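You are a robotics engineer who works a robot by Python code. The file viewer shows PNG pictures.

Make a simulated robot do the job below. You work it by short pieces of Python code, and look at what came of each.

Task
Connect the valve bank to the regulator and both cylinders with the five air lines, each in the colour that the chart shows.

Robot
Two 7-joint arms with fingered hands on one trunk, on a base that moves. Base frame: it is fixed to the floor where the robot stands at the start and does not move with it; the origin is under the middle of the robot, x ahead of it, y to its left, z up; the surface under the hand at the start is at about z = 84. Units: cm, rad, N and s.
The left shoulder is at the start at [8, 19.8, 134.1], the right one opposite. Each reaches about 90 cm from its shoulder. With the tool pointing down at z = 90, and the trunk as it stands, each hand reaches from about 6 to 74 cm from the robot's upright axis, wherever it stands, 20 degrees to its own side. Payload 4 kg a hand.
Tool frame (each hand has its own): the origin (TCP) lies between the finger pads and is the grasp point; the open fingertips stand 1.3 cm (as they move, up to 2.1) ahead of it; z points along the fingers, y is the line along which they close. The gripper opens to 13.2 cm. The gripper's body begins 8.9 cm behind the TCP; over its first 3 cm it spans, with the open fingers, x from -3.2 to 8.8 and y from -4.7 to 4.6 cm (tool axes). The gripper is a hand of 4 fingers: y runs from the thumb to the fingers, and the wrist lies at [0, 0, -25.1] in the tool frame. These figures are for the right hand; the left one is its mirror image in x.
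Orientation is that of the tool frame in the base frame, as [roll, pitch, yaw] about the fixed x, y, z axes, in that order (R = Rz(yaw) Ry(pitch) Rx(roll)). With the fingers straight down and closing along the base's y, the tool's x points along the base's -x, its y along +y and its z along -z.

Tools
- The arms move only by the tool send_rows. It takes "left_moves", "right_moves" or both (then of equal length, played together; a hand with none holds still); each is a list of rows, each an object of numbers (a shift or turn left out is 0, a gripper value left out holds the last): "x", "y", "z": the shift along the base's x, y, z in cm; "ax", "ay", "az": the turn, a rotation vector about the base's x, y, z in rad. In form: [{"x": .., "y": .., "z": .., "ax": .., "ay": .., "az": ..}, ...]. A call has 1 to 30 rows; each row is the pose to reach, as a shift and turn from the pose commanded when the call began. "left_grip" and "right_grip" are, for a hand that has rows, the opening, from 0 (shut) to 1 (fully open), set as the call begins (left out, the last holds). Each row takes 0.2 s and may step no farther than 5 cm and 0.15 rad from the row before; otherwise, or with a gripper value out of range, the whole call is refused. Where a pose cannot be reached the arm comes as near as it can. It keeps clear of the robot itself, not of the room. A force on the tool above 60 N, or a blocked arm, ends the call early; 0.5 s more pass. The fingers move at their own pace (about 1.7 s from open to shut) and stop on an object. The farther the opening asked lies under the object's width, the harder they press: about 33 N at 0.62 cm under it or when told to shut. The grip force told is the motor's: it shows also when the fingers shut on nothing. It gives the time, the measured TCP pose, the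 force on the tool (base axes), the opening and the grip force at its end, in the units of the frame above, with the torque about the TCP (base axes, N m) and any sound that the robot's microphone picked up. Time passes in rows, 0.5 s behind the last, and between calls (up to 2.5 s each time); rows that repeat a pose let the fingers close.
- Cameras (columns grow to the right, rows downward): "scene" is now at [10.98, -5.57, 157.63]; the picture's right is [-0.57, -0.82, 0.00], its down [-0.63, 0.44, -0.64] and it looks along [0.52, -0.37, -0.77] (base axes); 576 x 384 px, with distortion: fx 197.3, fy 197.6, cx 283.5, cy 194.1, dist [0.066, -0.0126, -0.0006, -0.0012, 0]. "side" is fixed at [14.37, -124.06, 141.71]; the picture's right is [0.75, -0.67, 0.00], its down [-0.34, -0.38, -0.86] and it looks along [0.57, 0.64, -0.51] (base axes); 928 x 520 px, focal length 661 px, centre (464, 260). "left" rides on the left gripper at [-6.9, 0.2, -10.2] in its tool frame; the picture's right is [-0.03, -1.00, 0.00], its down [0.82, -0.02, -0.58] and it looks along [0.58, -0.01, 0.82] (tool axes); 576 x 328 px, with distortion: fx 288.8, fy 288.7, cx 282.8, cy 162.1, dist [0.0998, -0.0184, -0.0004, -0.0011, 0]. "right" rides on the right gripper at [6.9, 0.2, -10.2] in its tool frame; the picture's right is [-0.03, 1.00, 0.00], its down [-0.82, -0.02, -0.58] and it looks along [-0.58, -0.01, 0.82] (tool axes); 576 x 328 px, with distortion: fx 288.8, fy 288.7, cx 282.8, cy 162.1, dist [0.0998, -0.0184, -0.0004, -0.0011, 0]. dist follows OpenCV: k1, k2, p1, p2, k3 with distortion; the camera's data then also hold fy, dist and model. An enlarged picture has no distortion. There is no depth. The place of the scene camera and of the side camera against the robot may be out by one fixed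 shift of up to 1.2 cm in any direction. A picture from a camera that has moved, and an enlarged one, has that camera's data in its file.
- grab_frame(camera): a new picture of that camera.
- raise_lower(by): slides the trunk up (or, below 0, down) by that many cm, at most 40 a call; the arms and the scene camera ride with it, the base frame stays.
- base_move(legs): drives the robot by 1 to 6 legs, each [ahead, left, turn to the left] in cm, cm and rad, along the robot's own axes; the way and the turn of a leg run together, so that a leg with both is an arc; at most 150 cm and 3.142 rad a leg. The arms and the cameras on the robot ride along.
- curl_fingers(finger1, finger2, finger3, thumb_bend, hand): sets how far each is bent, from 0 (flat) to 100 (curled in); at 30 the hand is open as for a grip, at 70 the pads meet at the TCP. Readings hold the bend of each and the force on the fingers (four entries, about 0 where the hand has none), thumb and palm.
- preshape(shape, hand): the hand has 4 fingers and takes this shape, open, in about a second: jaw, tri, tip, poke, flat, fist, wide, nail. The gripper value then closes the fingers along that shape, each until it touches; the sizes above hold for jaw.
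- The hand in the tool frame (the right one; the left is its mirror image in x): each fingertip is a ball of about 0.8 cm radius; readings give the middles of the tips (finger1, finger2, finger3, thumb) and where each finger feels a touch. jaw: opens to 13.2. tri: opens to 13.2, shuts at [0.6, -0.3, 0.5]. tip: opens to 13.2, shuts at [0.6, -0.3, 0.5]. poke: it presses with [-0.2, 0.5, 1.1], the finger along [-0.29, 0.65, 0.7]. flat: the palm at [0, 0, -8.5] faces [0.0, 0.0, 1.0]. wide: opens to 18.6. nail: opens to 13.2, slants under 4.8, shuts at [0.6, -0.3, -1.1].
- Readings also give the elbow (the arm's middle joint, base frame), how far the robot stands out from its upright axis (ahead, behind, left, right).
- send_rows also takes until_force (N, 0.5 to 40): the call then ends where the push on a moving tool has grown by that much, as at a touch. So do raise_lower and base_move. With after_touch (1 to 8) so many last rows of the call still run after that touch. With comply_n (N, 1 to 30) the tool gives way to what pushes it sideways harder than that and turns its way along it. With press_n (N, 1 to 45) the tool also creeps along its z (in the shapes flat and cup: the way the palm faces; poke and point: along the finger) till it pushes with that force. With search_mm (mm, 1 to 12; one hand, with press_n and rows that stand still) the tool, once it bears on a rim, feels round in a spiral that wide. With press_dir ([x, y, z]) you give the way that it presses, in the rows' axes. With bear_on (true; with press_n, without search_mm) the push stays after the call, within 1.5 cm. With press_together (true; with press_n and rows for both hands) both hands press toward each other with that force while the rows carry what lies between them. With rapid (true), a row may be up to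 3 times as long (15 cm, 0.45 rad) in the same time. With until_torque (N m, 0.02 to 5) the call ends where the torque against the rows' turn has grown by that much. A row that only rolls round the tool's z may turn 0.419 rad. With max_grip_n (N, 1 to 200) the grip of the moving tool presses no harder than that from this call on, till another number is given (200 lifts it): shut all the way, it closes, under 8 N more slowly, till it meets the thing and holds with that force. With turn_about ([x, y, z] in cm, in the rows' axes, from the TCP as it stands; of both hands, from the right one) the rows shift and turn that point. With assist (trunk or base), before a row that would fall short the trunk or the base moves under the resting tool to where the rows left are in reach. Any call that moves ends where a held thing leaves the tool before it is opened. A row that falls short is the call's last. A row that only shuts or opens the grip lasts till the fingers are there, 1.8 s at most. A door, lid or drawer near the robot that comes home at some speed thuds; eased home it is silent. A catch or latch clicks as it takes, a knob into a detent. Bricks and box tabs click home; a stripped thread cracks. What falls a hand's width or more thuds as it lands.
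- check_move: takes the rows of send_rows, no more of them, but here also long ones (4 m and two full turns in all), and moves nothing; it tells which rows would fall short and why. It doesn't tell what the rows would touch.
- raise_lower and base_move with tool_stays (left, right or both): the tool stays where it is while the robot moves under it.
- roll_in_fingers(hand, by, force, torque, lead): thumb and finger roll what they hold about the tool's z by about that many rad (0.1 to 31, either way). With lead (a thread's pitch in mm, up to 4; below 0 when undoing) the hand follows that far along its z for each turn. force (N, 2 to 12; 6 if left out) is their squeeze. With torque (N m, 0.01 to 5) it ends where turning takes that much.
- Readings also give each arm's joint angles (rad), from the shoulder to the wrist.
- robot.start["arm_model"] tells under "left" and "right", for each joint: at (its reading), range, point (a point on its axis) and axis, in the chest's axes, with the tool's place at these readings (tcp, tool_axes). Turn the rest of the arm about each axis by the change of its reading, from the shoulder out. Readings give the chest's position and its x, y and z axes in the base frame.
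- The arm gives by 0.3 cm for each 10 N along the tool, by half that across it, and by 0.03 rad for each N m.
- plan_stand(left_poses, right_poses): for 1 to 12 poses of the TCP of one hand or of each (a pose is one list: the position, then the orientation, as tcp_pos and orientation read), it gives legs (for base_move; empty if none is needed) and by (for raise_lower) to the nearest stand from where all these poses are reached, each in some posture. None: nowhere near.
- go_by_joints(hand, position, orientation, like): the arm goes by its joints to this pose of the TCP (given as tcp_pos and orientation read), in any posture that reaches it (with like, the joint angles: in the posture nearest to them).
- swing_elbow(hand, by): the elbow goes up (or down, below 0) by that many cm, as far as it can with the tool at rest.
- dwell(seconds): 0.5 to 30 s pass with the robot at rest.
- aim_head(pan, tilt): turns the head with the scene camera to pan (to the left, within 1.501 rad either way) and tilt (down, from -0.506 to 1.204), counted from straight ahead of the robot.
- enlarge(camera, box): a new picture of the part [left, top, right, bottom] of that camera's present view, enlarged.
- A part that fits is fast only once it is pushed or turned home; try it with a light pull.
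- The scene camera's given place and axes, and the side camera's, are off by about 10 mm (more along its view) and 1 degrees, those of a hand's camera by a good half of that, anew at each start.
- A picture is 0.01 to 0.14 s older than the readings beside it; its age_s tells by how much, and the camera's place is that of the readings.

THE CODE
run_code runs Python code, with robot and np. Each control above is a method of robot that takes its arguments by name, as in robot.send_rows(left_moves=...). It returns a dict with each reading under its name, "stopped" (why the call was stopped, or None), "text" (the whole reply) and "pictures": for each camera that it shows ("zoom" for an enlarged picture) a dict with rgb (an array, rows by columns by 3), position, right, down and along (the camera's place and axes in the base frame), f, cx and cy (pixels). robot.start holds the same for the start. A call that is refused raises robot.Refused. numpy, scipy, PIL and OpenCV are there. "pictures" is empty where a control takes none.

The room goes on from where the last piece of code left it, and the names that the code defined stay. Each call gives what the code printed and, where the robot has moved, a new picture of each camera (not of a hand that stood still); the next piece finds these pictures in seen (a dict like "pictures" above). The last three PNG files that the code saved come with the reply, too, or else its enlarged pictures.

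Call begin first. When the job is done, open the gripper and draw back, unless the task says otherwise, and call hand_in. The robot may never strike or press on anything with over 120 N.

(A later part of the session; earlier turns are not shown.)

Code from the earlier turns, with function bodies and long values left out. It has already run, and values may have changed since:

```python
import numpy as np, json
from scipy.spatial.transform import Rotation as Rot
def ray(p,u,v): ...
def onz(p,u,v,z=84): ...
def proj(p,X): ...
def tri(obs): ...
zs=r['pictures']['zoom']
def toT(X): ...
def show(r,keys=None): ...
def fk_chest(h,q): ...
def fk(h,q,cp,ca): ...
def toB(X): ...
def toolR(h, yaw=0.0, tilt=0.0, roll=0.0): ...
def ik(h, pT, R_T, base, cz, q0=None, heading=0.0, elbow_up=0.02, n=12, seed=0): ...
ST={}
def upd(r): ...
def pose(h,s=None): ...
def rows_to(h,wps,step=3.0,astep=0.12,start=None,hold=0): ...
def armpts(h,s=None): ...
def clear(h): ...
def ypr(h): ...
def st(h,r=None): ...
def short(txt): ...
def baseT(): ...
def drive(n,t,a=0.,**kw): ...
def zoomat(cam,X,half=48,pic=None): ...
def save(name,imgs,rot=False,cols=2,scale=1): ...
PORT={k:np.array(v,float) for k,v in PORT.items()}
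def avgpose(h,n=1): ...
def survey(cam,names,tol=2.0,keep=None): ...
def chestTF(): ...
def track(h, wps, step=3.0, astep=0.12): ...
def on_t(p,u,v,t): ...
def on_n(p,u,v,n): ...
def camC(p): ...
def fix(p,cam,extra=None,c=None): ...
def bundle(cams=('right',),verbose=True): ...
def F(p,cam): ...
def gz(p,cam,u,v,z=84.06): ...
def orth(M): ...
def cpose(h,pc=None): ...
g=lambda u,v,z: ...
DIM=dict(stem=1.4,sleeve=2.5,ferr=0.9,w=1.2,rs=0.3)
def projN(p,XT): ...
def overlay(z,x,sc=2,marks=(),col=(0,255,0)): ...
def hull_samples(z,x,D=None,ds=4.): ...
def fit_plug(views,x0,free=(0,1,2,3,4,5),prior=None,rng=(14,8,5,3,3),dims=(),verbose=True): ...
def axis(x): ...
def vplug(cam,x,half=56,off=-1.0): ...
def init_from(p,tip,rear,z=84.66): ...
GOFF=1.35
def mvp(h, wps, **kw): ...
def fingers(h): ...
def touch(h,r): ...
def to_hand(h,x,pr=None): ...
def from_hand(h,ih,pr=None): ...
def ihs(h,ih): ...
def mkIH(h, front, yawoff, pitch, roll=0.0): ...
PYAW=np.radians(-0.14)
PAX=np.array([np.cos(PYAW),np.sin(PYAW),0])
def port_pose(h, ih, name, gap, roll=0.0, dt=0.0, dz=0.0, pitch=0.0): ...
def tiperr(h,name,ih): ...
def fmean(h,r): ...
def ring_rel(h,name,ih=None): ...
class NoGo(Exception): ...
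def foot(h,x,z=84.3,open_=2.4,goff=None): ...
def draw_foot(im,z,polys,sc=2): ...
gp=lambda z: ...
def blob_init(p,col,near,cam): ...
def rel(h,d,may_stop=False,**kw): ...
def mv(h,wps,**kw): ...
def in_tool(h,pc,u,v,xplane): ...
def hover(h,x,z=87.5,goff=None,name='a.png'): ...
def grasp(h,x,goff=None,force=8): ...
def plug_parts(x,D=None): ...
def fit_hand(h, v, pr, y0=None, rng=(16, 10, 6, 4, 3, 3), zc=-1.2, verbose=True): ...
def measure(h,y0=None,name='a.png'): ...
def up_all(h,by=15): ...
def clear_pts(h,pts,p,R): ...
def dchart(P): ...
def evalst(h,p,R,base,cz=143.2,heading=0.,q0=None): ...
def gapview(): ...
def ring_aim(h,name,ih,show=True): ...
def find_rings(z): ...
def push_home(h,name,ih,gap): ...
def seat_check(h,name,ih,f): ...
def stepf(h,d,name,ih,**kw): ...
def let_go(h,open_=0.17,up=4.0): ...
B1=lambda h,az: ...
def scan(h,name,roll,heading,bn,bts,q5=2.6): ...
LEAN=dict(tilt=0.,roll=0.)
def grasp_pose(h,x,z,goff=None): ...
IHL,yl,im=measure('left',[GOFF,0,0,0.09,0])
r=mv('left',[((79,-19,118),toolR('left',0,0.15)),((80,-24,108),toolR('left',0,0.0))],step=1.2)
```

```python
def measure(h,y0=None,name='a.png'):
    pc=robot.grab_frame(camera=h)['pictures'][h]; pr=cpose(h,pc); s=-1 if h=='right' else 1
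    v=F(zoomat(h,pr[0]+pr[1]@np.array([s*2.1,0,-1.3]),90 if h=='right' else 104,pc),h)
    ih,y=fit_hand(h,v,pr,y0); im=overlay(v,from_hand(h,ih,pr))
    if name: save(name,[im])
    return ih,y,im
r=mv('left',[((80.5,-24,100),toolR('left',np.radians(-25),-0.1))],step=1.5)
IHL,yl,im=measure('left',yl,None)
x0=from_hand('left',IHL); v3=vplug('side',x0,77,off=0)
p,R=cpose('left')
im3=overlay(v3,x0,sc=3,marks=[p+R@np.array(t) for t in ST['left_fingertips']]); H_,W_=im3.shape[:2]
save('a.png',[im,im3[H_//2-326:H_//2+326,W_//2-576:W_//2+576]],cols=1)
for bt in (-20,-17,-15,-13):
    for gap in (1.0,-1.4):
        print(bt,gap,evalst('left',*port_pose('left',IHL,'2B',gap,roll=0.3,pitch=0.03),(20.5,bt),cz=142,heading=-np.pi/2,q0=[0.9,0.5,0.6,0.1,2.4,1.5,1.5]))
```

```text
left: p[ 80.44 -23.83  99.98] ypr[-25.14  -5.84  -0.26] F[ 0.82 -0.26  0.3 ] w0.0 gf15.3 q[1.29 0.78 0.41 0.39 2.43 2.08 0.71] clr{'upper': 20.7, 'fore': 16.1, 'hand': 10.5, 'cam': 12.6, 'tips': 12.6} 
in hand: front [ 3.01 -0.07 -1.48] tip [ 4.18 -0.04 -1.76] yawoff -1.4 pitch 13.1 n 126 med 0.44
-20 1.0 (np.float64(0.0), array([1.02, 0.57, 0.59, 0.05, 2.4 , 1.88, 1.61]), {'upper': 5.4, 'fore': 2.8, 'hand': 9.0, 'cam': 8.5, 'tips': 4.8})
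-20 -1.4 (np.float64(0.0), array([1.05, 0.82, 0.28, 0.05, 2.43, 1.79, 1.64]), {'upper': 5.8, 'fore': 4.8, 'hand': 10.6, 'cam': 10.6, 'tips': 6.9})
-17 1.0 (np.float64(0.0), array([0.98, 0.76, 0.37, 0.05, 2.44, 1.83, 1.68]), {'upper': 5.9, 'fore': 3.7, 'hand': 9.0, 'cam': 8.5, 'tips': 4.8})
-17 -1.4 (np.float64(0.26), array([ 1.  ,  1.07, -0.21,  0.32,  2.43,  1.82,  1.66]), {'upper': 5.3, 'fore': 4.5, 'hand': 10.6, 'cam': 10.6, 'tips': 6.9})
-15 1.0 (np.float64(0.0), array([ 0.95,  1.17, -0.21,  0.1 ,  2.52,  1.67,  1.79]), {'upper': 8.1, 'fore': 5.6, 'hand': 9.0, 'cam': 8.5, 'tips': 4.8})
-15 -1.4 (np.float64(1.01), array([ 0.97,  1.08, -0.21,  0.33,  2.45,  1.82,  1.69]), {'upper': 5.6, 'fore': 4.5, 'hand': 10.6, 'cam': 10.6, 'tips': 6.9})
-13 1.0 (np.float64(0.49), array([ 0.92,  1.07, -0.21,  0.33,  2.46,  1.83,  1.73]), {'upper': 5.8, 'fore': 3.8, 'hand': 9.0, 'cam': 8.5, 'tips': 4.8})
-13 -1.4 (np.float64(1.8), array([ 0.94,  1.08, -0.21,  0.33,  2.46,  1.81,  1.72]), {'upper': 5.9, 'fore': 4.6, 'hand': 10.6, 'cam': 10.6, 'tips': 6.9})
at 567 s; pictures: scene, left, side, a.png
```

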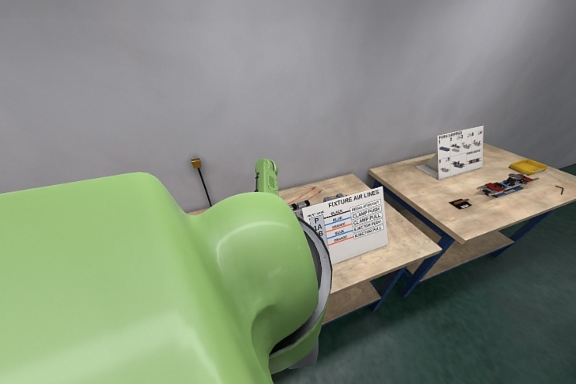

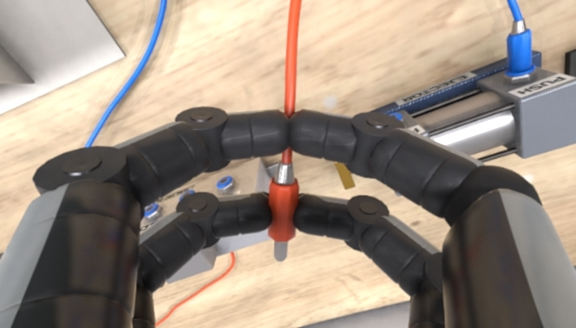

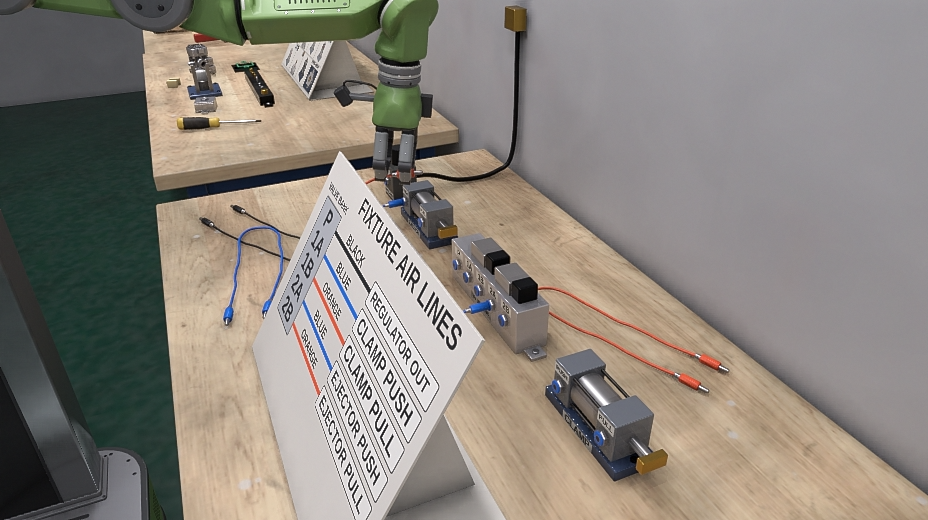

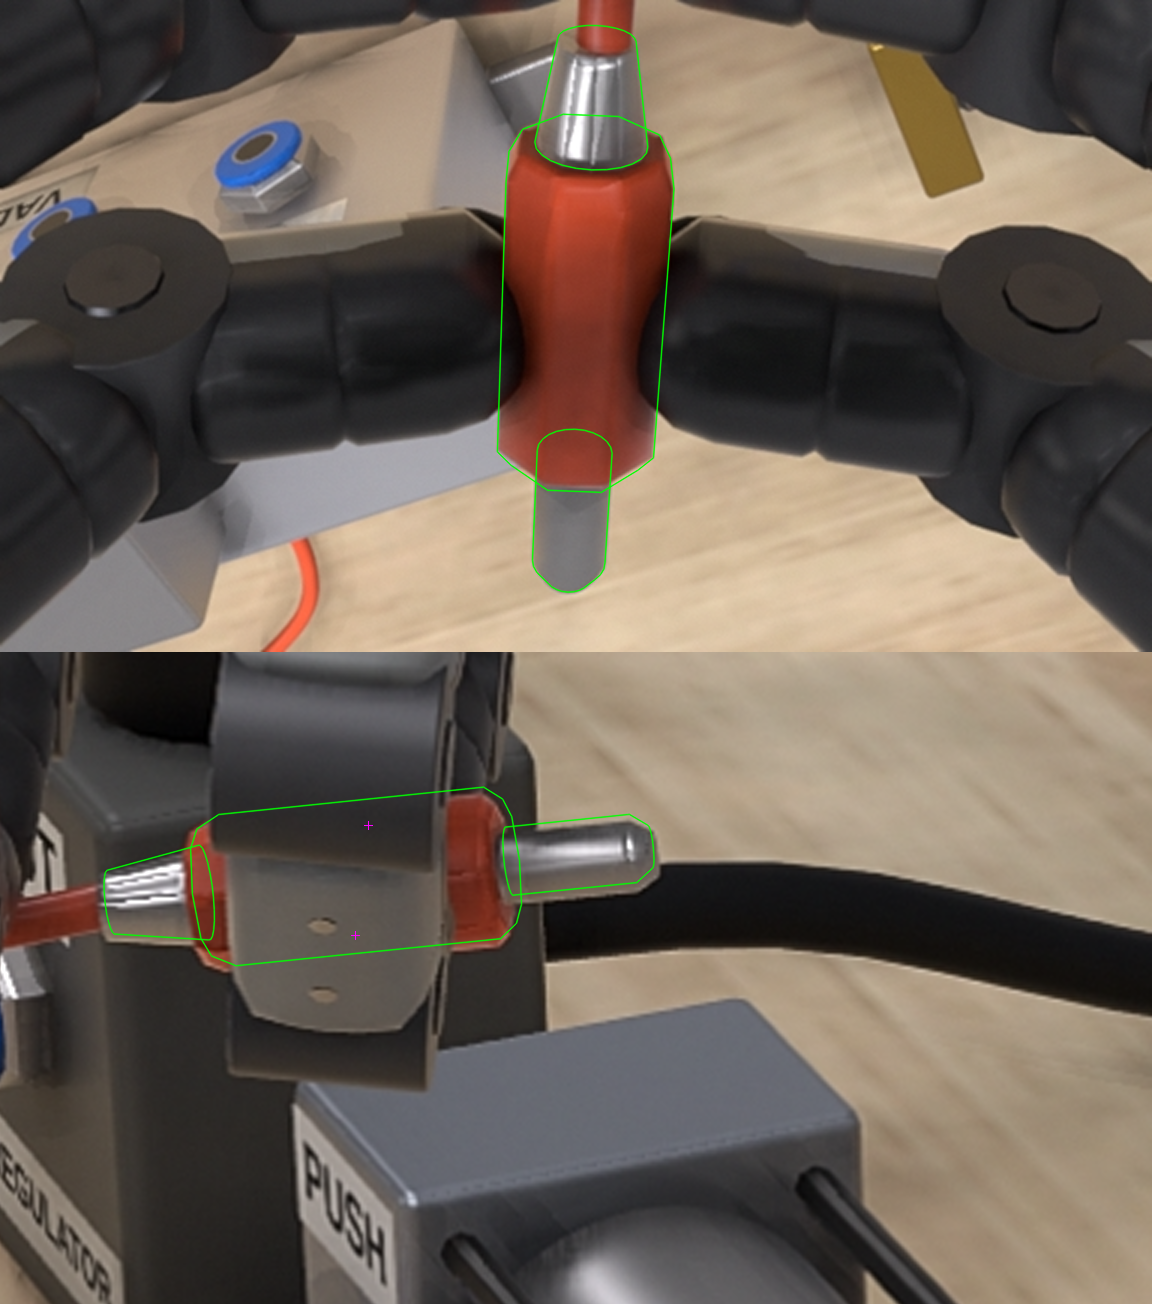

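```python
q=F(zs,'side'); c=on_n(q,504,323,87.02); print('bank top corner',c)
b=toT(onz(q,519,289,c[2])); print('solenoid foot',b,'top',on_n(q,521,226,b[0]), 'silver foot',toT(onz(q,429,209,c[2])))
r=drive(20.3,-21,-np.pi/2,tool_stays='left'); st('left',r)
up_all('left')
pp,RR=port_pose('left',IHL,'2B',1.2,roll=0.32,pitch=0.035); print(pp)
print(track('left',[((81,-34,94),toolR('left',np.radians(-25),-0.1)),(pp+[0,0,5.5],RR)]))
```

```text
bank top corner [ 87.02 -51.89  91.37]
solenoid foot [ 88.6  -50.13  91.37] top [ 88.6  -50.03  94.18] silver foot [ 87.97 -43.62  91.37]
base [ 20.08 -21.98  -1.57] None
left: p[ 80.24 -24.28 100.08] ypr[-24.91  -5.73  -0.26] F[ 0.38  0.12 -0.2 ] w0.0 gf15.9 q[ 1.67 -0.26  1.32  0.73  2.18  2.4   0.11] clr{'upper': 12.2, 'fore': 10.6, 'hand': 10.1, 'cam': 12.1, 'tips': 12.1} 
left: p[ 80.35 -24.48 100.34] ypr[-24.91  -5.84  -0.26] F[-0.34  0.41  0.3 ] w0.0 gf16.0 q[ 1.67 -0.31  1.65  0.3   2.35  2.15  0.29] clr{'upper': 14.8, 'fore': 12.6, 'hand': 10.0, 'cam': 11.9, 'tips': 12.0} 
chest z 143.35
[ 80.78 -48.43  87.15]
({'upper': 7.0, 'fore': 4.6, 'hand': 7.2, 'cam': 4.5, 'tips': 8.4}, array([1.04, 0.37, 0.84, 0.18, 2.24, 2.13, 1.43]))
at 576 s; pictures: scene, right, left, side
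```

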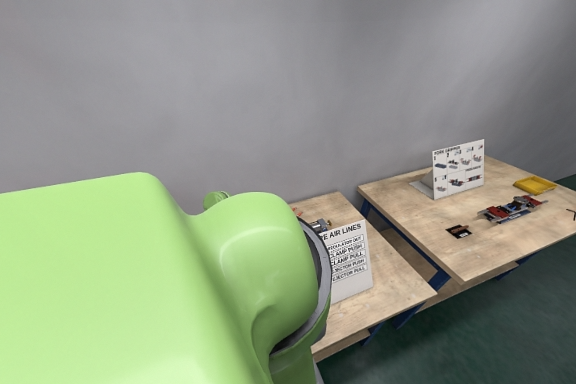

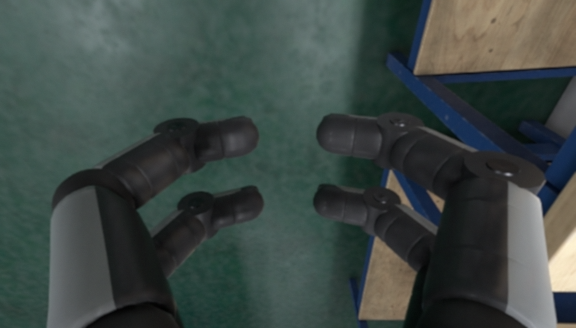

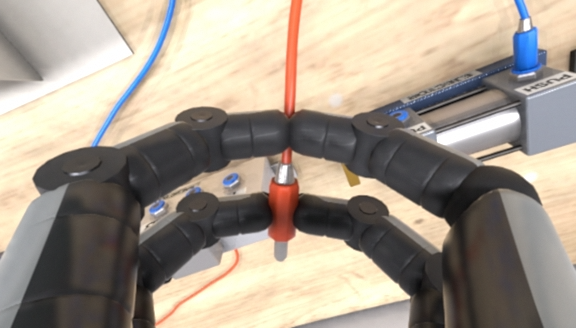

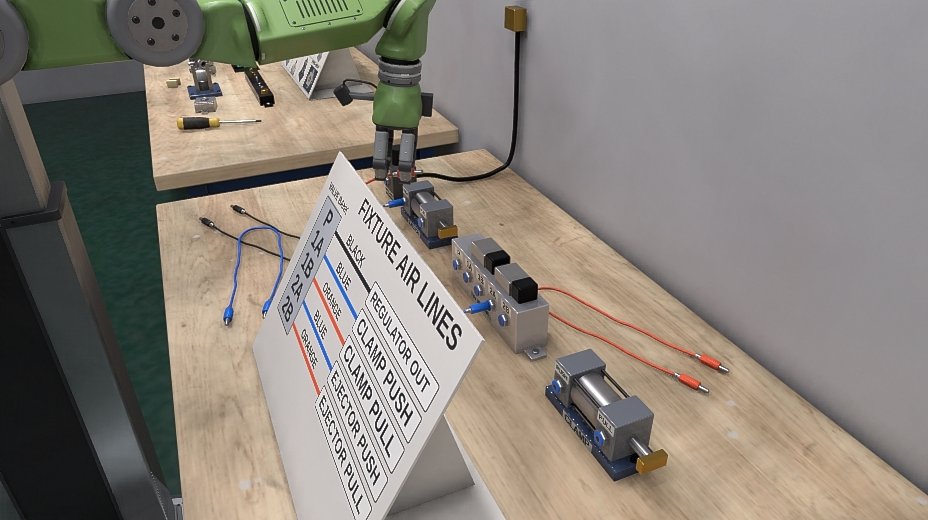

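```python
r=mv('left',[((80.6,-34,94),toolR('left',np.radians(-25),-0.1)),(pp+[0,0,5.5],RR)],step=1.3,until_force=5)
r=drive(20.1,-19.5,-np.pi/2,tool_stays='left'); up_all('left')
IHL,yl,im=measure('left',yl,None)
pp,RR=port_pose('left',IHL,'2B',1.1,roll=0.32,pitch=0.035)
r=mvp('left',[(pp+[0,0,2.0],RR)],step=0.8,until_force=3,minclr=1.2)
r=upd(robot.swing_elbow(hand='left',by=4)); st('left',r)
r=mvp('left',[(pp,RR)],step=0.5,until_force=3,minclr=1.2,hold=2); fingers('left')
lat,gap,im2,ok=ring_aim('left','2B',IHL)
x0=from_hand('left',IHL); v3=vplug('side',x0,77,off=0)
save('a.png',[im2,overlay(v3,x0,sc=1)],cols=1)
```

```text
left: p[ 80.8  -48.45  92.54] ypr[ 5.17 -9.97 18.54] F[-0.54 -0.91 -0.8 ] w0.0 gf16.1 q[1.05 0.34 0.82 0.3  2.18 2.23 1.36] clr{'upper': 5.8, 'fore': 3.9, 'hand': 8.9, 'cam': 5.7, 'tips': 8.3} 
base [ 20.31 -19.28  -1.57] None
left: p[ 80.71 -48.54  92.47] ypr[  5.45 -10.08  18.6 ] F[ 0.31 -0.32  0.  ] w0.0 gf15.4 q[1.   0.48 0.76 0.12 2.29 2.07 1.51] clr{'upper': 7.4, 'fore': 5.6, 'hand': 9.0, 'cam': 5.7, 'tips': 8.2} 
chest z 143.33
in hand: front [ 2.96 -0.18 -1.45] tip [ 4.13 -0.16 -1.7 ] yawoff -1.2 pitch 12.2 n 127 med 0.40
left: p[ 80.96 -48.6   89.42] ypr[ 4.76 -9.51 18.43] F[-0.   -0.32 -0.3 ] w0.0 gf16.6 q[1.   0.51 0.6  0.23 2.3  2.04 1.53] clr{'upper': 5.2, 'fore': 3.0, 'hand': 9.5, 'cam': 7.3, 'tips': 6.1} 
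left: p[ 80.93 -48.54  88.93] ypr[ 4.76 -9.51 18.37] F[-0.88  1.08 -0.3 ] w0.0 gf16.2 q[1.   0.54 0.61 0.14 2.34 1.97 1.57] clr{'upper': 5.8, 'fore': 3.4, 'hand': 9.6, 'cam': 7.5, 'tips': 5.7} 
left: p[ 81.02 -48.48  87.24] ypr[ 4.88 -9.28 18.88] F[-0.41  0.29 -0.1 ] w0.0 gf15.9 q[1.   0.57 0.49 0.23 2.33 1.97 1.58] clr{'upper': 4.2, 'fore': 1.5, 'hand': 9.0, 'cam': 8.4, 'tips': 4.8} 
  tips [[-1.89, 0.58, -1.02], [1.84, 1.11, -1.18], [1.74, -1.08, -1.24], [-1.78, -0.68, -0.89]] ff [0.0, 13.0, 13.1, 0.0, 0.0, 0.0] bend [75.0, 73.0, 74.0, 62.0]
ring gap 1.13 lateral [0.   0.01 0.14] by pose only [-1.08  0.01  0.19]
at 595 s; pictures: scene, right, left, side, a.png
```

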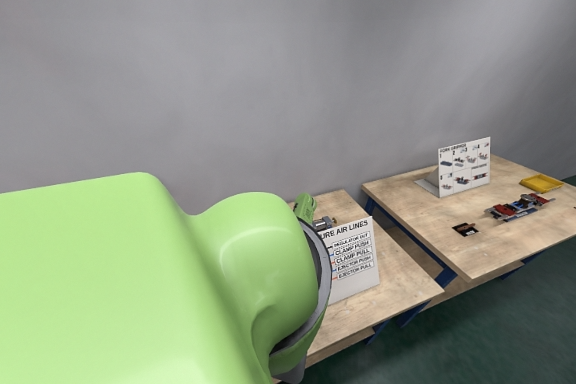

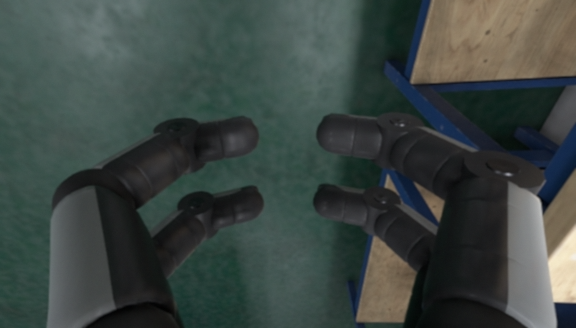

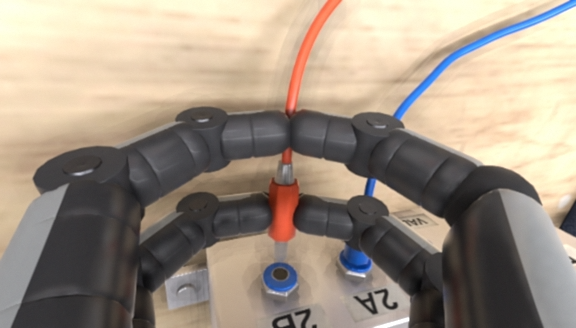

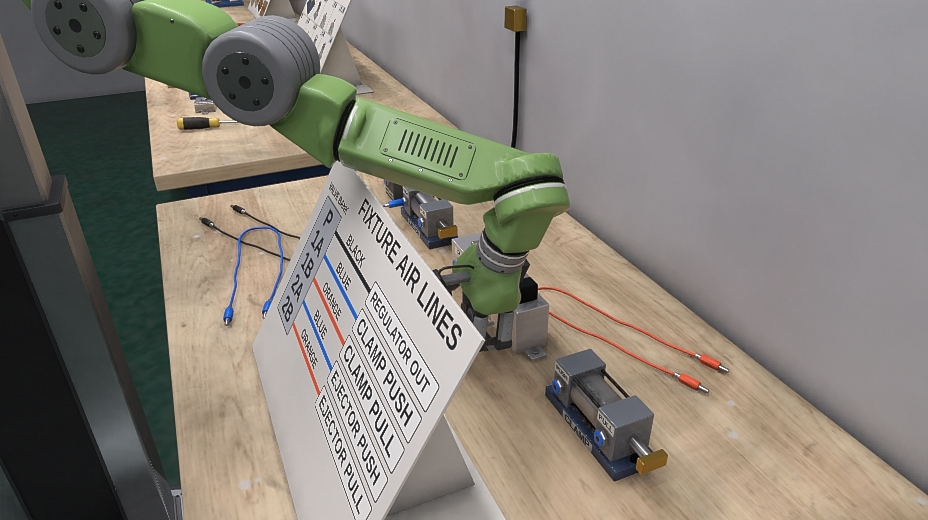

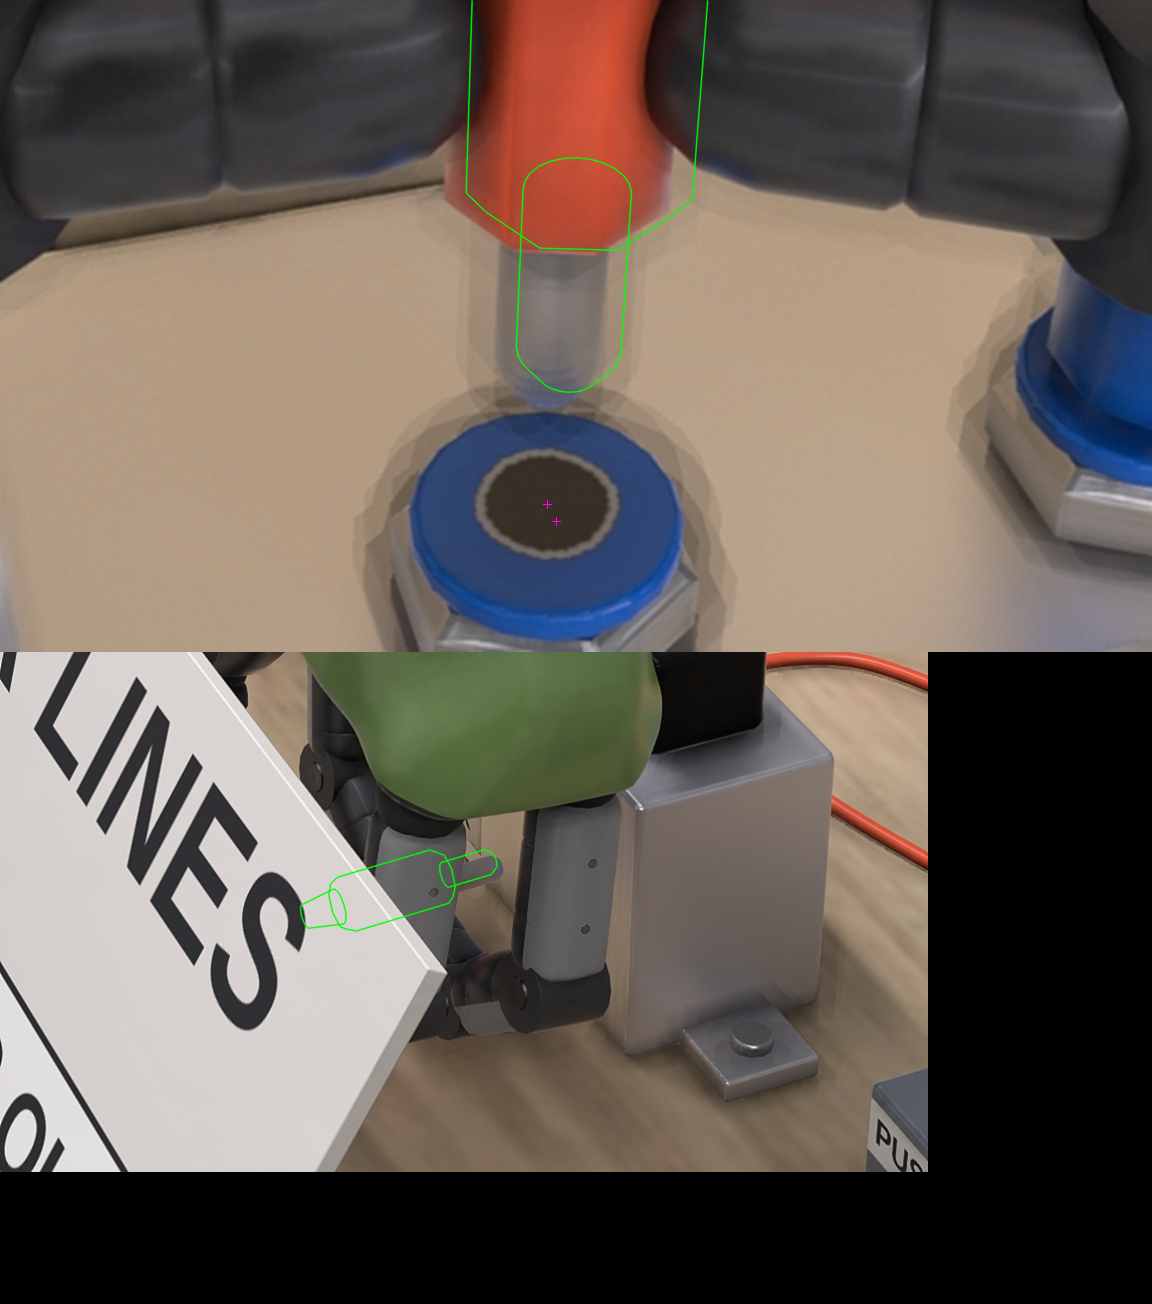

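```python
def measure(h,y0=None,name='a.png'):
    pc=robot.grab_frame(camera=h)['pictures'][h]; pr=cpose(h,pc); s=-1 if h=='right' else 1
    z=zoomat(h,pr[0]+pr[1]@np.array([s*2.1,0,-1.3]),90 if h=='right' else 104,pc); pr=cpose(h,z); v=F(z,h)
    ih,y=fit_hand(h,v,pr,y0); im=overlay(v,from_hand(h,ih,pr))
    if name: save(name,[im])
    return ih,y,im
def ring_aim(h,name,ih):
    upd(robot.dwell(seconds=0.5))
    pc=robot.grab_frame(camera=h)['pictures'][h]; x=from_hand(h,ih,cpose(h,pc))
    z=zoomat(h,x[:3]+DIM['stem']*axis(x),80,pc); pr=cpose(h,z); v=F(z,h); x=from_hand(h,ih,pr); tip=x[:3]+DIM['stem']*axis(x); p2=pose(h)[0]
    P0=PORT[name]+0.5*(pr[0]-p2); best=None
    for (a,b,w1,w2) in find_rings(v):
        o,d=ray(v,a,b); o=toT(o);d=toT(d); X=o+d*((P0-o)@d); e=np.linalg.norm(X-P0)
        if e<0.8 and (best is None or e<best[0]): best=(e,X)
    X=best[1] if best else P0; e=tip-X; lat=e-PAX*(e@PAX)
    print('ring' if best else 'NO RING','gap %.2f'%-(e@PAX),'lateral',lat,'by pose only',tip-P0,'plug dir',np.degrees(x[3:5]))
    return lat,-(e@PAX),overlay(v,x,marks=[X,tip-PAX*(e@PAX)]),best is not None
r=upd(robot.swing_elbow(hand='left',by=4)); st('left',r); upd(robot.dwell(seconds=0.5))
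IHL,yl,im=measure('left',yl,None)
lat,gap,im2,ok=ring_aim('left','2B',IHL); assert ok
r=rel('left',-lat+PAX*0.15,hold=2,quiet=True)
lat,gap,im2,ok=ring_aim('left','2B',IHL); st('left')
save('a.png',[im,im2],cols=1)
```

```text
left: p[ 81.01 -48.44  87.2 ] ypr[ 4.99 -9.28 18.94] F[-0.16 -0.16 -0.2 ] w0.0 gf16.4 q[1.   0.61 0.47 0.16 2.37 1.9  1.62] clr{'upper': 5.2, 'fore': 2.4, 'hand': 9.0, 'cam': 8.4, 'tips': 4.8} 
in hand: front [ 3.03 -0.07 -1.48] tip [ 4.2  -0.04 -1.75] yawoff -1.4 pitch 13.0 n 125 med 0.46
ring gap 1.05 lateral [-0.   -0.07  0.12] by pose only [-1.01 -0.07  0.16] plug dir [-0.48  2.7 ]
ring gap 0.93 lateral [-0.   -0.01  0.06] by pose only [-0.87 -0.11  0.09] plug dir [-0.56  2.74]
left: p[ 81.12 -48.52  87.09] ypr[ 5.05 -9.22 18.94] F[0.86 0.28 0.8 ] w0.0 gf16.2 q[1.   0.62 0.46 0.16 2.37 1.89 1.62] clr{'upper': 5.1, 'fore': 2.4, 'hand': 8.9, 'cam': 8.5, 'tips': 4.8}
at 599 s; pictures: scene, side, a.png
```

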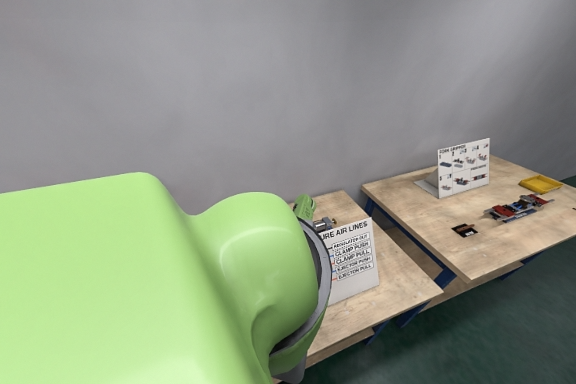

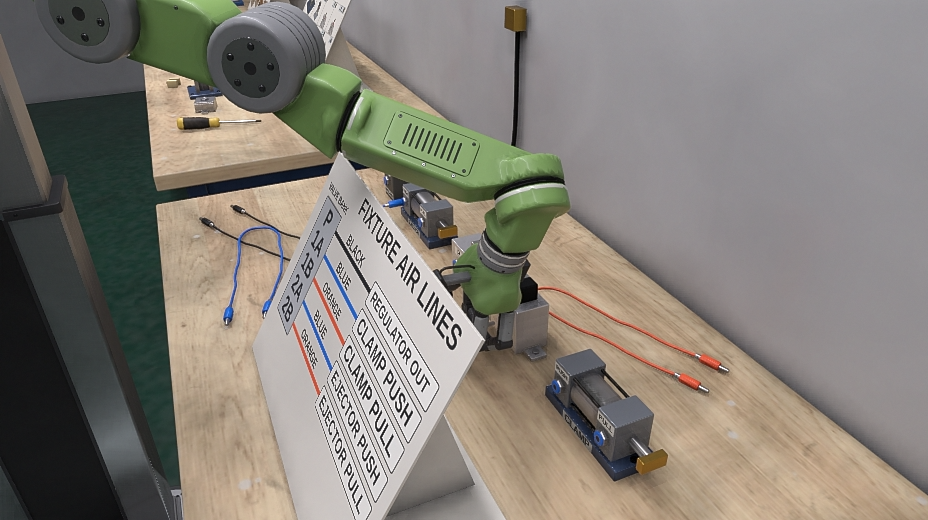

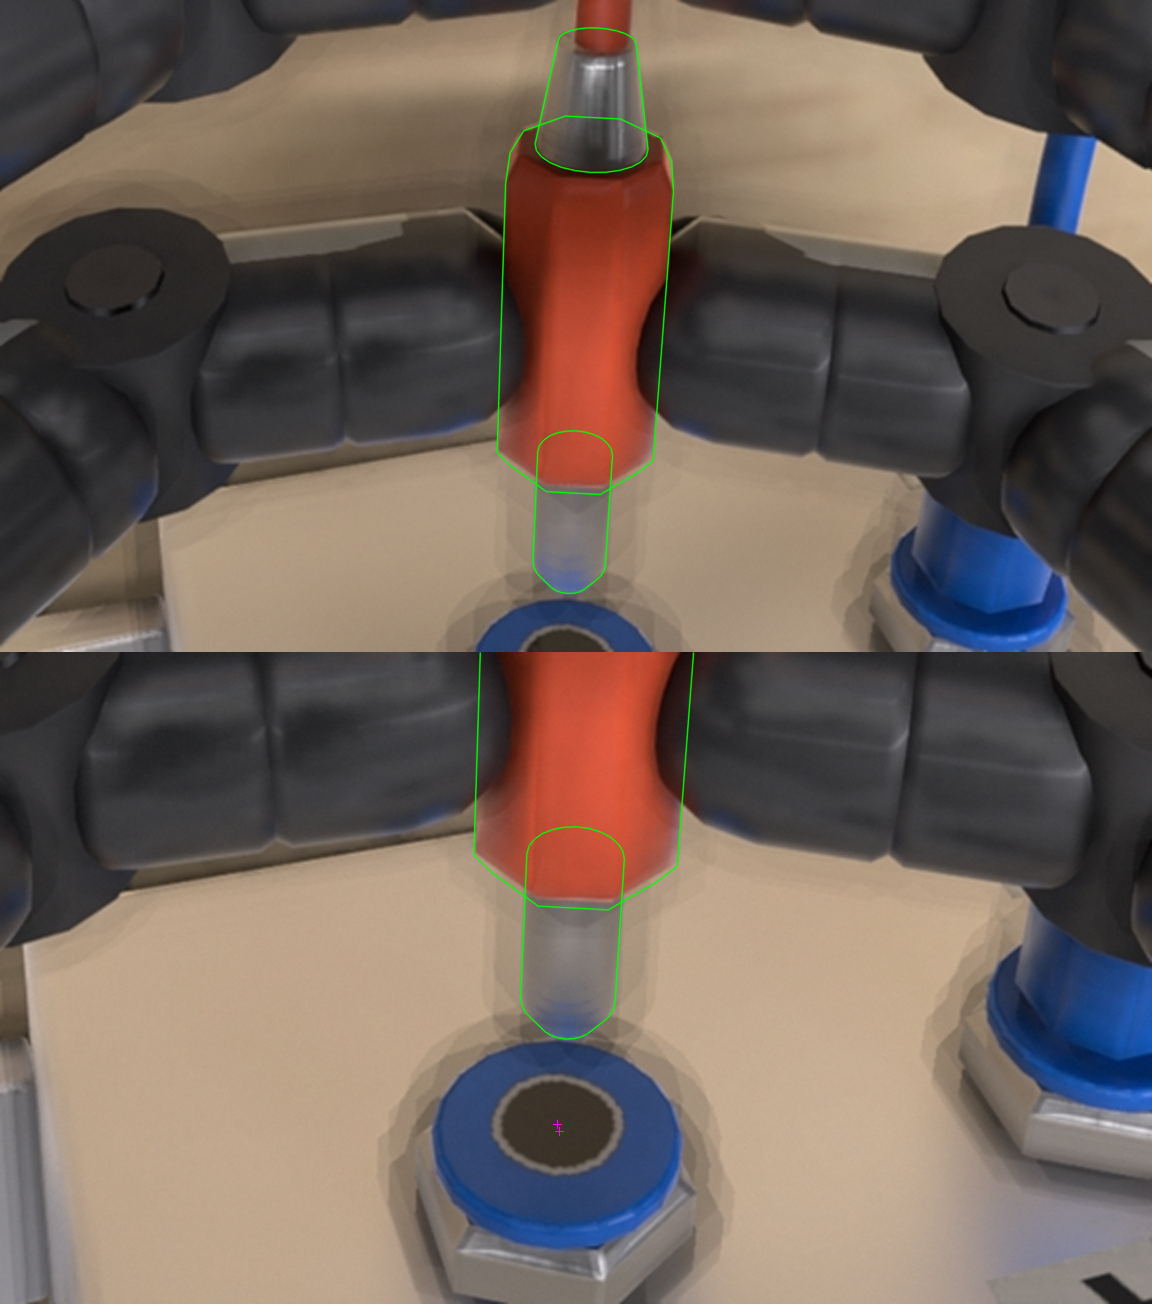

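```python
def turn_tip(h,ih,rot,d=(0,0,0)):
    p,R=pose(h); tip=R@(ih[0]+DIM['stem']*ih[1][:,0]); Q=Rot.from_rotvec(rot).as_matrix()
    return rel(h,tip-Q@tip+np.array(d),n=2,hold=2,rot=rot,quiet=True)
turn_tip('left',IHL,np.array([0,0.025,0.008]),-0.6*lat)
lat,gap,im2,ok=ring_aim('left','2B',IHL); assert ok and np.linalg.norm(lat)<0.25
r=rel('left',-0.6*lat,hold=1,quiet=True)
snap,f=push_home('left','2B',IHL,gap); print(snap); st('left'); fingers('left')
x0=from_hand('left',IHL); save('a.png',[overlay(vplug('left',x0,100,off=-0.5),x0)],cols=1)
```

```text
ring gap 0.94 lateral [-0.   -0.04  0.02] by pose only [-0.91 -0.04  0.05] plug dir [-0.5  1.5]
left: p[ 82.36 -48.41  87.14] ypr[  4.99 -10.49  18.88] F[ 1.33  0.75 -0.5 ] w0.0 gf25.0 q[1.01 0.72 0.31 0.23 2.35 1.95 1.57] clr{'upper': 3.9, 'fore': 2.4, 'hand': 9.9, 'cam': 9.7, 'tips': 6.0} STOP stopped in row 13 (left hand): the force on the tool changed by as much as was asked; the commanded pose now lies on the row's line, as far along as the tool got
[0 0 0] -> [ 0.31 -0.    0.07] F [ 0.52 -0.    0.48] clr 2.5
[ 0.15 -0.    0.01] -> [ 0.37 -0.01  0.07] F [-1.95  0.32  0.05] clr 2.5
[0.15 0.01 0.  ] -> [0.49 0.08 0.01] F [-3.33 -0.61  0.16] clr 2.4
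[ 0.15 -0.02  0.  ] -> [ 0.42 -0.03 -0.1 ] F [-5.54 -0.73  0.86] clr 2.4
[ 0.15 -0.02  0.03] -> [ 0.78 -0.09  0.1 ] F [-4.99 -0.39 -0.04] clr 2.7
[ 0.15 -0.01 -0.  ] -> [ 0.8  -0.09  0.06] F [-6.25 -0.53  0.48] clr 2.7
[ 0.15 -0.01  0.01] -> [ 0.7  -0.06 -0.08] F [-8.7   0.39  1.21] clr 2.9
[0.15 0.01 0.04] -> [ 0.74 -0.04 -0.09] F [-11.51  -0.23   2.12] clr 3.0
[ 0.15 -0.01  0.06] -> [ 0.96 -0.06  0.11] F [-13.05  -0.5    2.13] clr 3.2
  SOUND ['heard: snap']
[ 0.15 -0.01  0.06] -> [ 1.22 -0.13  0.04] F [-12.25   0.36   1.17] clr 3.4
True
left: p[ 83.33 -48.49  87.37] ypr[  5.17 -10.54  19.06] F[-11.48  -0.26   1.1 ] w0.0 gf25.2 q[1.03 0.86 0.12 0.25 2.36 1.91 1.58] clr{'upper': 4.0, 'fore': 3.4, 'hand': 10.7, 'cam': 10.5, 'tips': 7.0} 
  tips [[-1.83, 0.31, -1.15], [1.84, 1.11, -1.18], [1.74, -1.08, -1.24], [-1.75, -0.41, -1.15]] ff [0.0, 21.9, 22.5, 0.0, 0.0, 0.0] bend [77.0, 74.0, 74.0, 84.0]
at 614 s; pictures: scene, left, side, a.png
```

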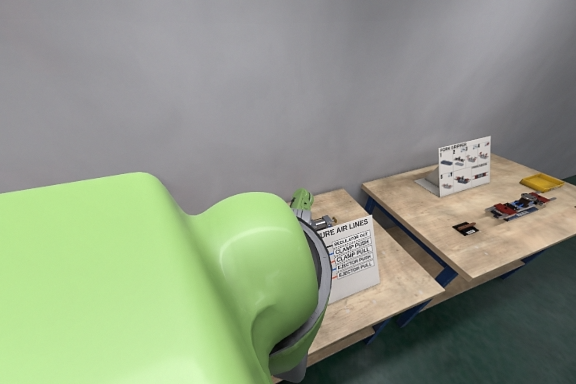

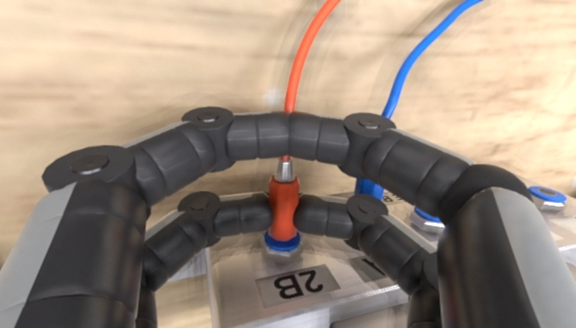

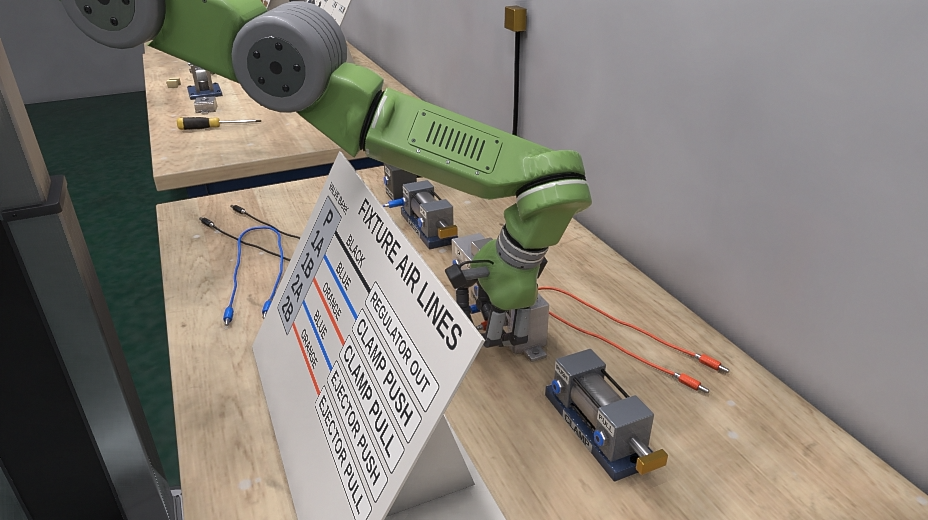

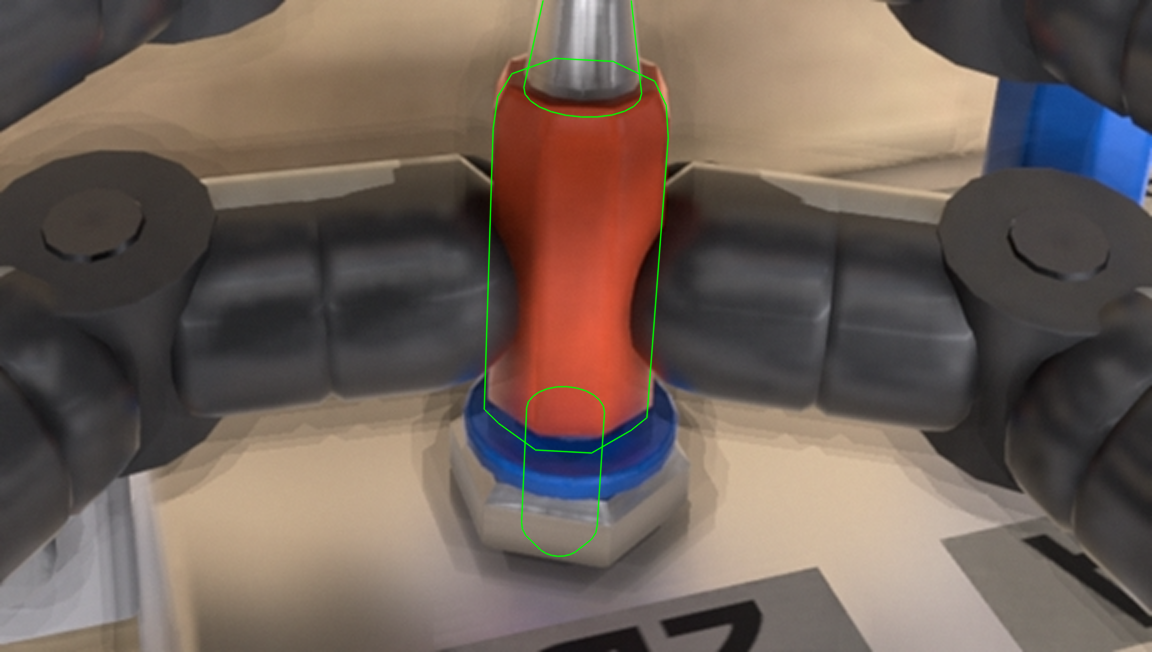

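```python
held=seat_check('left','2B',IHL,f); print('held',held)
let_go('left',0.16)
x0=np.r_[PORT['2B'],PYAW,0,0]
v=vplug('left',x0,100,off=-1)
r=mv('left',[((81.5,-48,94),toolR('left',0,-0.1,0.1)),((81,-24,97),toolR('left',np.radians(-10),0))],step=2,until_force=6)
v3=vplug('side',x0,77,off=-1)
r=drive(12,2,-np.pi/2); st('left')
r=mv('left',[((73,-3,98),toolR('left',np.radians(80)))],grip=0.7)
save('a.png',[overlay(v,x0),overlay(v3,x0,sc=1)],cols=2,scale=0.8)
```

```text
[ 0.1 -0.   0. ] -> [ 1.23 -0.15  0.06] F [-9.72 -0.33  0.83] clr 3.4
[-0.2  -0.01  0.02] -> [ 1.34 -0.09  0.17] F [-6.55 -0.55 -0.09] clr 3.0
[-0.2  -0.01 -0.  ] -> [ 1.33 -0.1   0.2 ] F [-2.84 -0.21 -1.1 ] clr 2.9
[-0.1  -0.   -0.03] -> [ 1.31 -0.1   0.21] F [-0.34  0.38 -1.57] clr 2.7
[-0.1   0.01 -0.05] -> [ 1.3  -0.13  0.24] F [ 2.45  0.93 -2.04] clr 2.6
[-0.1   0.02 -0.06] -> [ 1.29 -0.12  0.21] F [ 4.    0.41 -0.77] clr 2.6
[ 0.16 -0.    0.  ] -> [ 1.17 -0.14  0.08] F [2.1  1.47 0.61] clr 2.8
held True
  tips [[-1.79, 1.86, -1.09], [1.73, 1.89, -1.13], [1.81, -1.94, -1.07], [-1.78, -1.88, -1.12]] ff [0.1, 0.0, 0.0, 0.0, 0.0, 0.1] bend [69.0, 69.0, 69.0, 54.0]
left: p[ 82.76 -49.8   90.99] ypr[  5.05 -10.31  18.88] F[-0.53  0.35 -0.2 ] w2.15 gf0.1 q[1.   0.67 0.43 0.29 2.25 2.14 1.46] clr{'upper': 4.5, 'fore': 4.2, 'hand': 11.3, 'cam': 8.2, 'tips': 8.5} 
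left: p[ 80.97 -23.88  96.97] ypr[-10.13  -0.23   0.03] F[0.29 0.09 0.3 ] w2.15 gf0.0 q[ 1.65 -0.34  1.32  0.8   2.35  2.22  0.53] clr{'upper': 13.2, 'fore': 10.2, 'hand': 10.6, 'cam': 11.0, 'tips': 13.2} 
base [12.22  2.64 -1.57] None
left: p[72.7  -2.04 97.29] ypr[-10.19  -0.11  -0.09] F[ 0.12 -0.38  0.2 ] w2.15 gf0.0 q[ 1.65 -0.34  1.32  0.8   2.35  2.22  0.53] clr{'upper': 33.6, 'fore': 30.9, 'hand': 27.9, 'cam': 32.2, 'tips': 30.1} 
left: p[73.05 -3.37 97.87] ypr[80.17 -0.11 -0.09] F[ 0.57 -0.45 -0.2 ] w9.25 gf0.0 q[ 1.63 -0.23  1.07  1.05  2.23  2.4   2.  ] clr{'upper': 32.1, 'fore': 29.9, 'hand': 26.7, 'cam': 22.2, 'tips': 28.8}
at 642 s; pictures: scene, right, left, side, a.png
```

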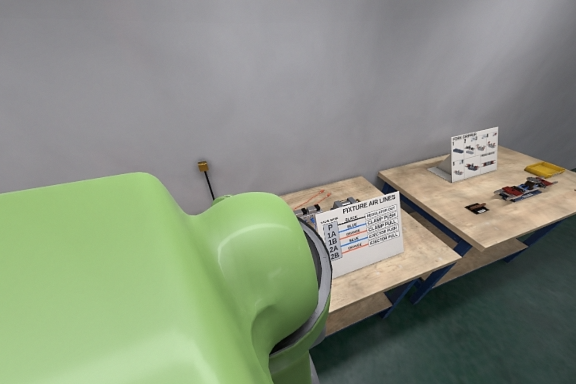

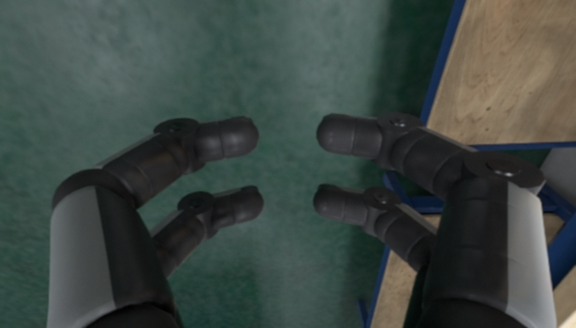

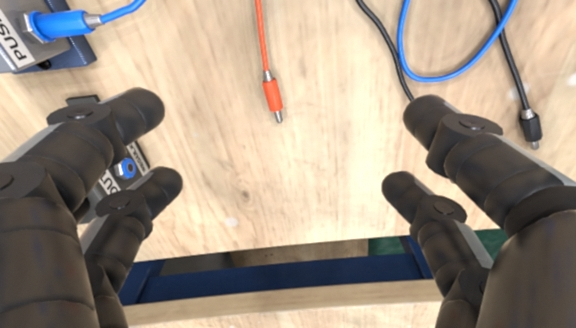

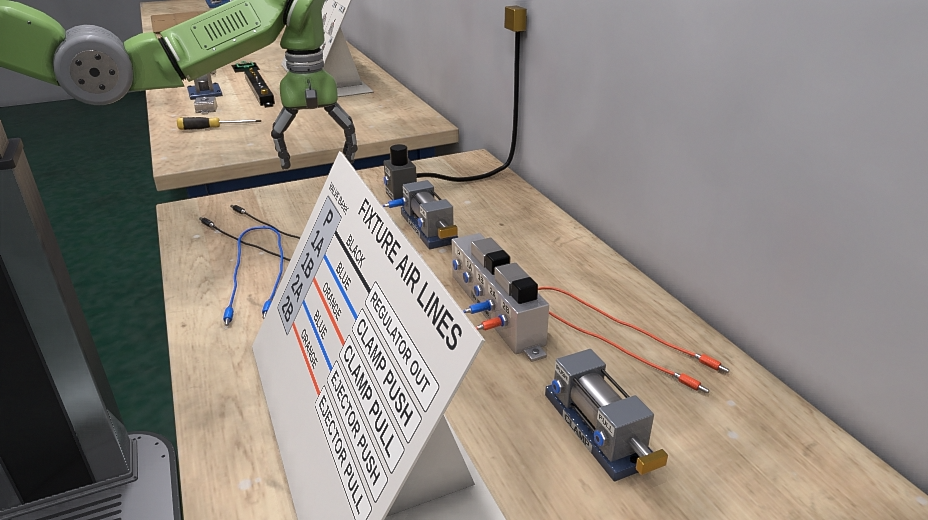

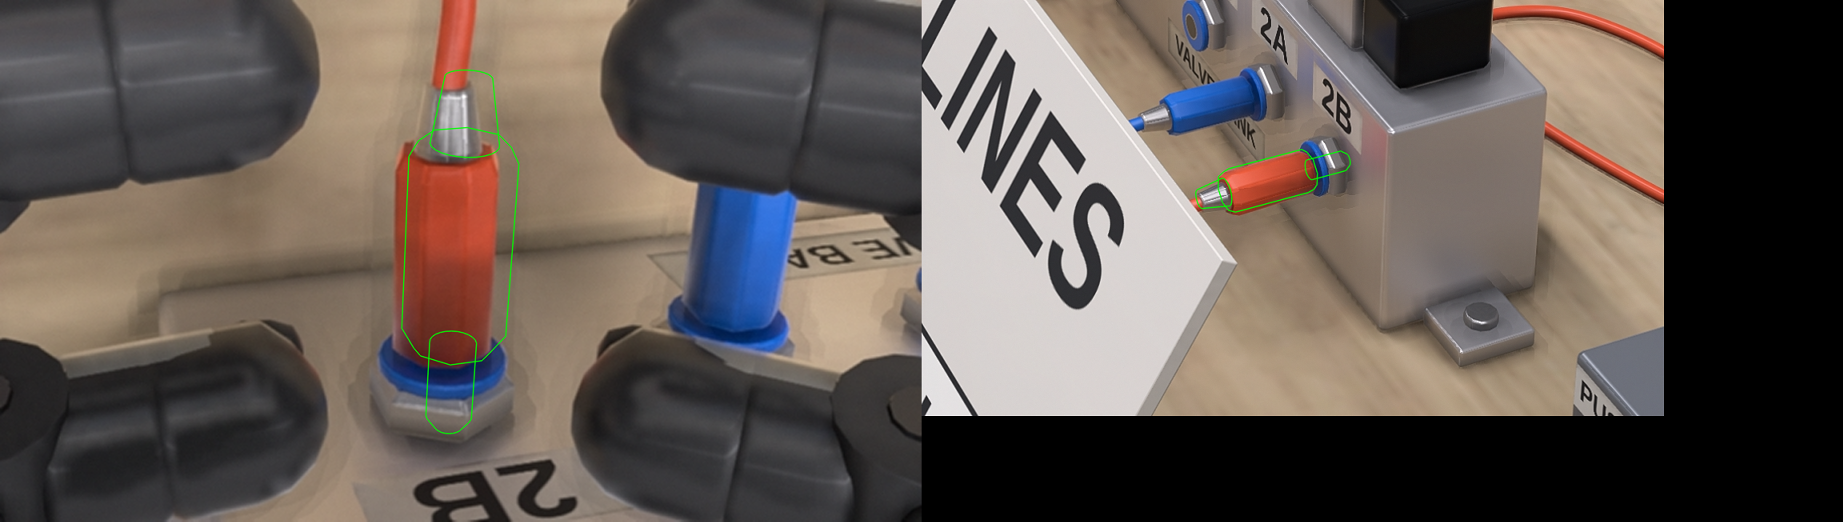

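```python
LEAN.update(tilt=0.,roll=0.)
pc=F(robot.grab_frame(camera='left')['pictures']['left'],'left')
xo=init_from(pc,(279,122),(267,71)); print(xo[:3],np.degrees(xo[3]))
xo=hover('left',xo,name='b.png')
xo=grasp('left',xo)
IHL,yl,im=measure('left',[GOFF,0,0,0.0,0])
```

```text
len 4.56
[74.1   0.61 84.66] 93.02814386339921
fit [74.11  0.56 84.66] [94.57  0.    0.  ] n 110 med 0.09 {}
fit [74.11  0.5  84.66] [94.58  0.    0.  ] n 119 med 0.4 {}
last correction [ 0.06  0.04 -0.42]
left: p[74.36 -2.42 83.74] ypr[94.49  0.34  0.15] F[0.1  0.66 0.2 ] w2.38 gf0.1 q[1.64 0.   0.56 0.99 2.53 1.89 2.55] clr{'upper': 30.8, 'fore': 28.7, 'hand': 27.7, 'cam': 25.0, 'tips': 29.4} STOP stopped in row 8 (left hand): the force on the tool changed by as much as was asked; the commanded pose now lies on the row's line, as far along as the tool got
touch z 83.74
  tips [[-1.77, 2.09, -1.12], [1.83, 2.01, -1.07], [1.82, -2.0, -1.07], [-1.81, -1.97, -1.12]] ff [0.0, 0.0, 0.0, 0.1, 0.1, 0.0] bend [68.0, 68.0, 68.0, 52.0]
left: p[74.34 -2.45 83.69] ypr[94.49  0.23  0.15] F[-0.28  0.22  2.9 ] w0.27 gf7.9 q[1.64 0.01 0.56 0.99 2.54 1.89 2.55] clr{'upper': 30.8, 'fore': 28.7, 'hand': 27.8, 'cam': 25.0, 'tips': 29.4} 
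  tips [[-1.77, 0.56, -1.08], [1.81, 1.24, -1.07], [1.76, -1.13, -1.09], [-1.76, -0.82, -1.1]] ff [0.7, 6.8, 6.6, 0.0, 2.1, 0.1] bend [76.0, 73.0, 73.0, 61.0]
   ['left_touch: [[-1.82, 0.53, -0.28], [1.86, 0.63, -1.16], [1.77, -0.56, -1.17], [-1.93, -0.66, -0.3]]']
left: p[74.44 -2.42 85.88] ypr[94.49  0.34  0.15] F[ 0.03 -0.1  -0.7 ] w0.04 gf16.0 q[ 1.64 -0.03  0.62  1.03  2.49  1.98  2.5 ] clr{'upper': 31.0, 'fore': 28.8, 'hand': 27.7, 'cam': 25.2, 'tips': 29.5} 
  tips [[-1.74, 0.34, -1.13], [1.79, 1.18, -1.27], [1.89, -1.02, -1.18], [-1.8, -0.58, -1.22]] ff [0.0, 13.6, 14.0, 0.0, 0.0, 0.0] bend [77.0, 73.0, 74.0, 86.0]
   ['left_touch: [-, [1.91, 0.68, -1.2], [1.81, -0.45, -1.09], -]']
in hand: front [ 2.96  0.03 -1.19] tip [ 4.16  0.09 -1.19] yawoff -2.8 pitch -0.3 n 97 med 0.36
at 654 s; pictures: scene, left, side, b.png, a.png
```

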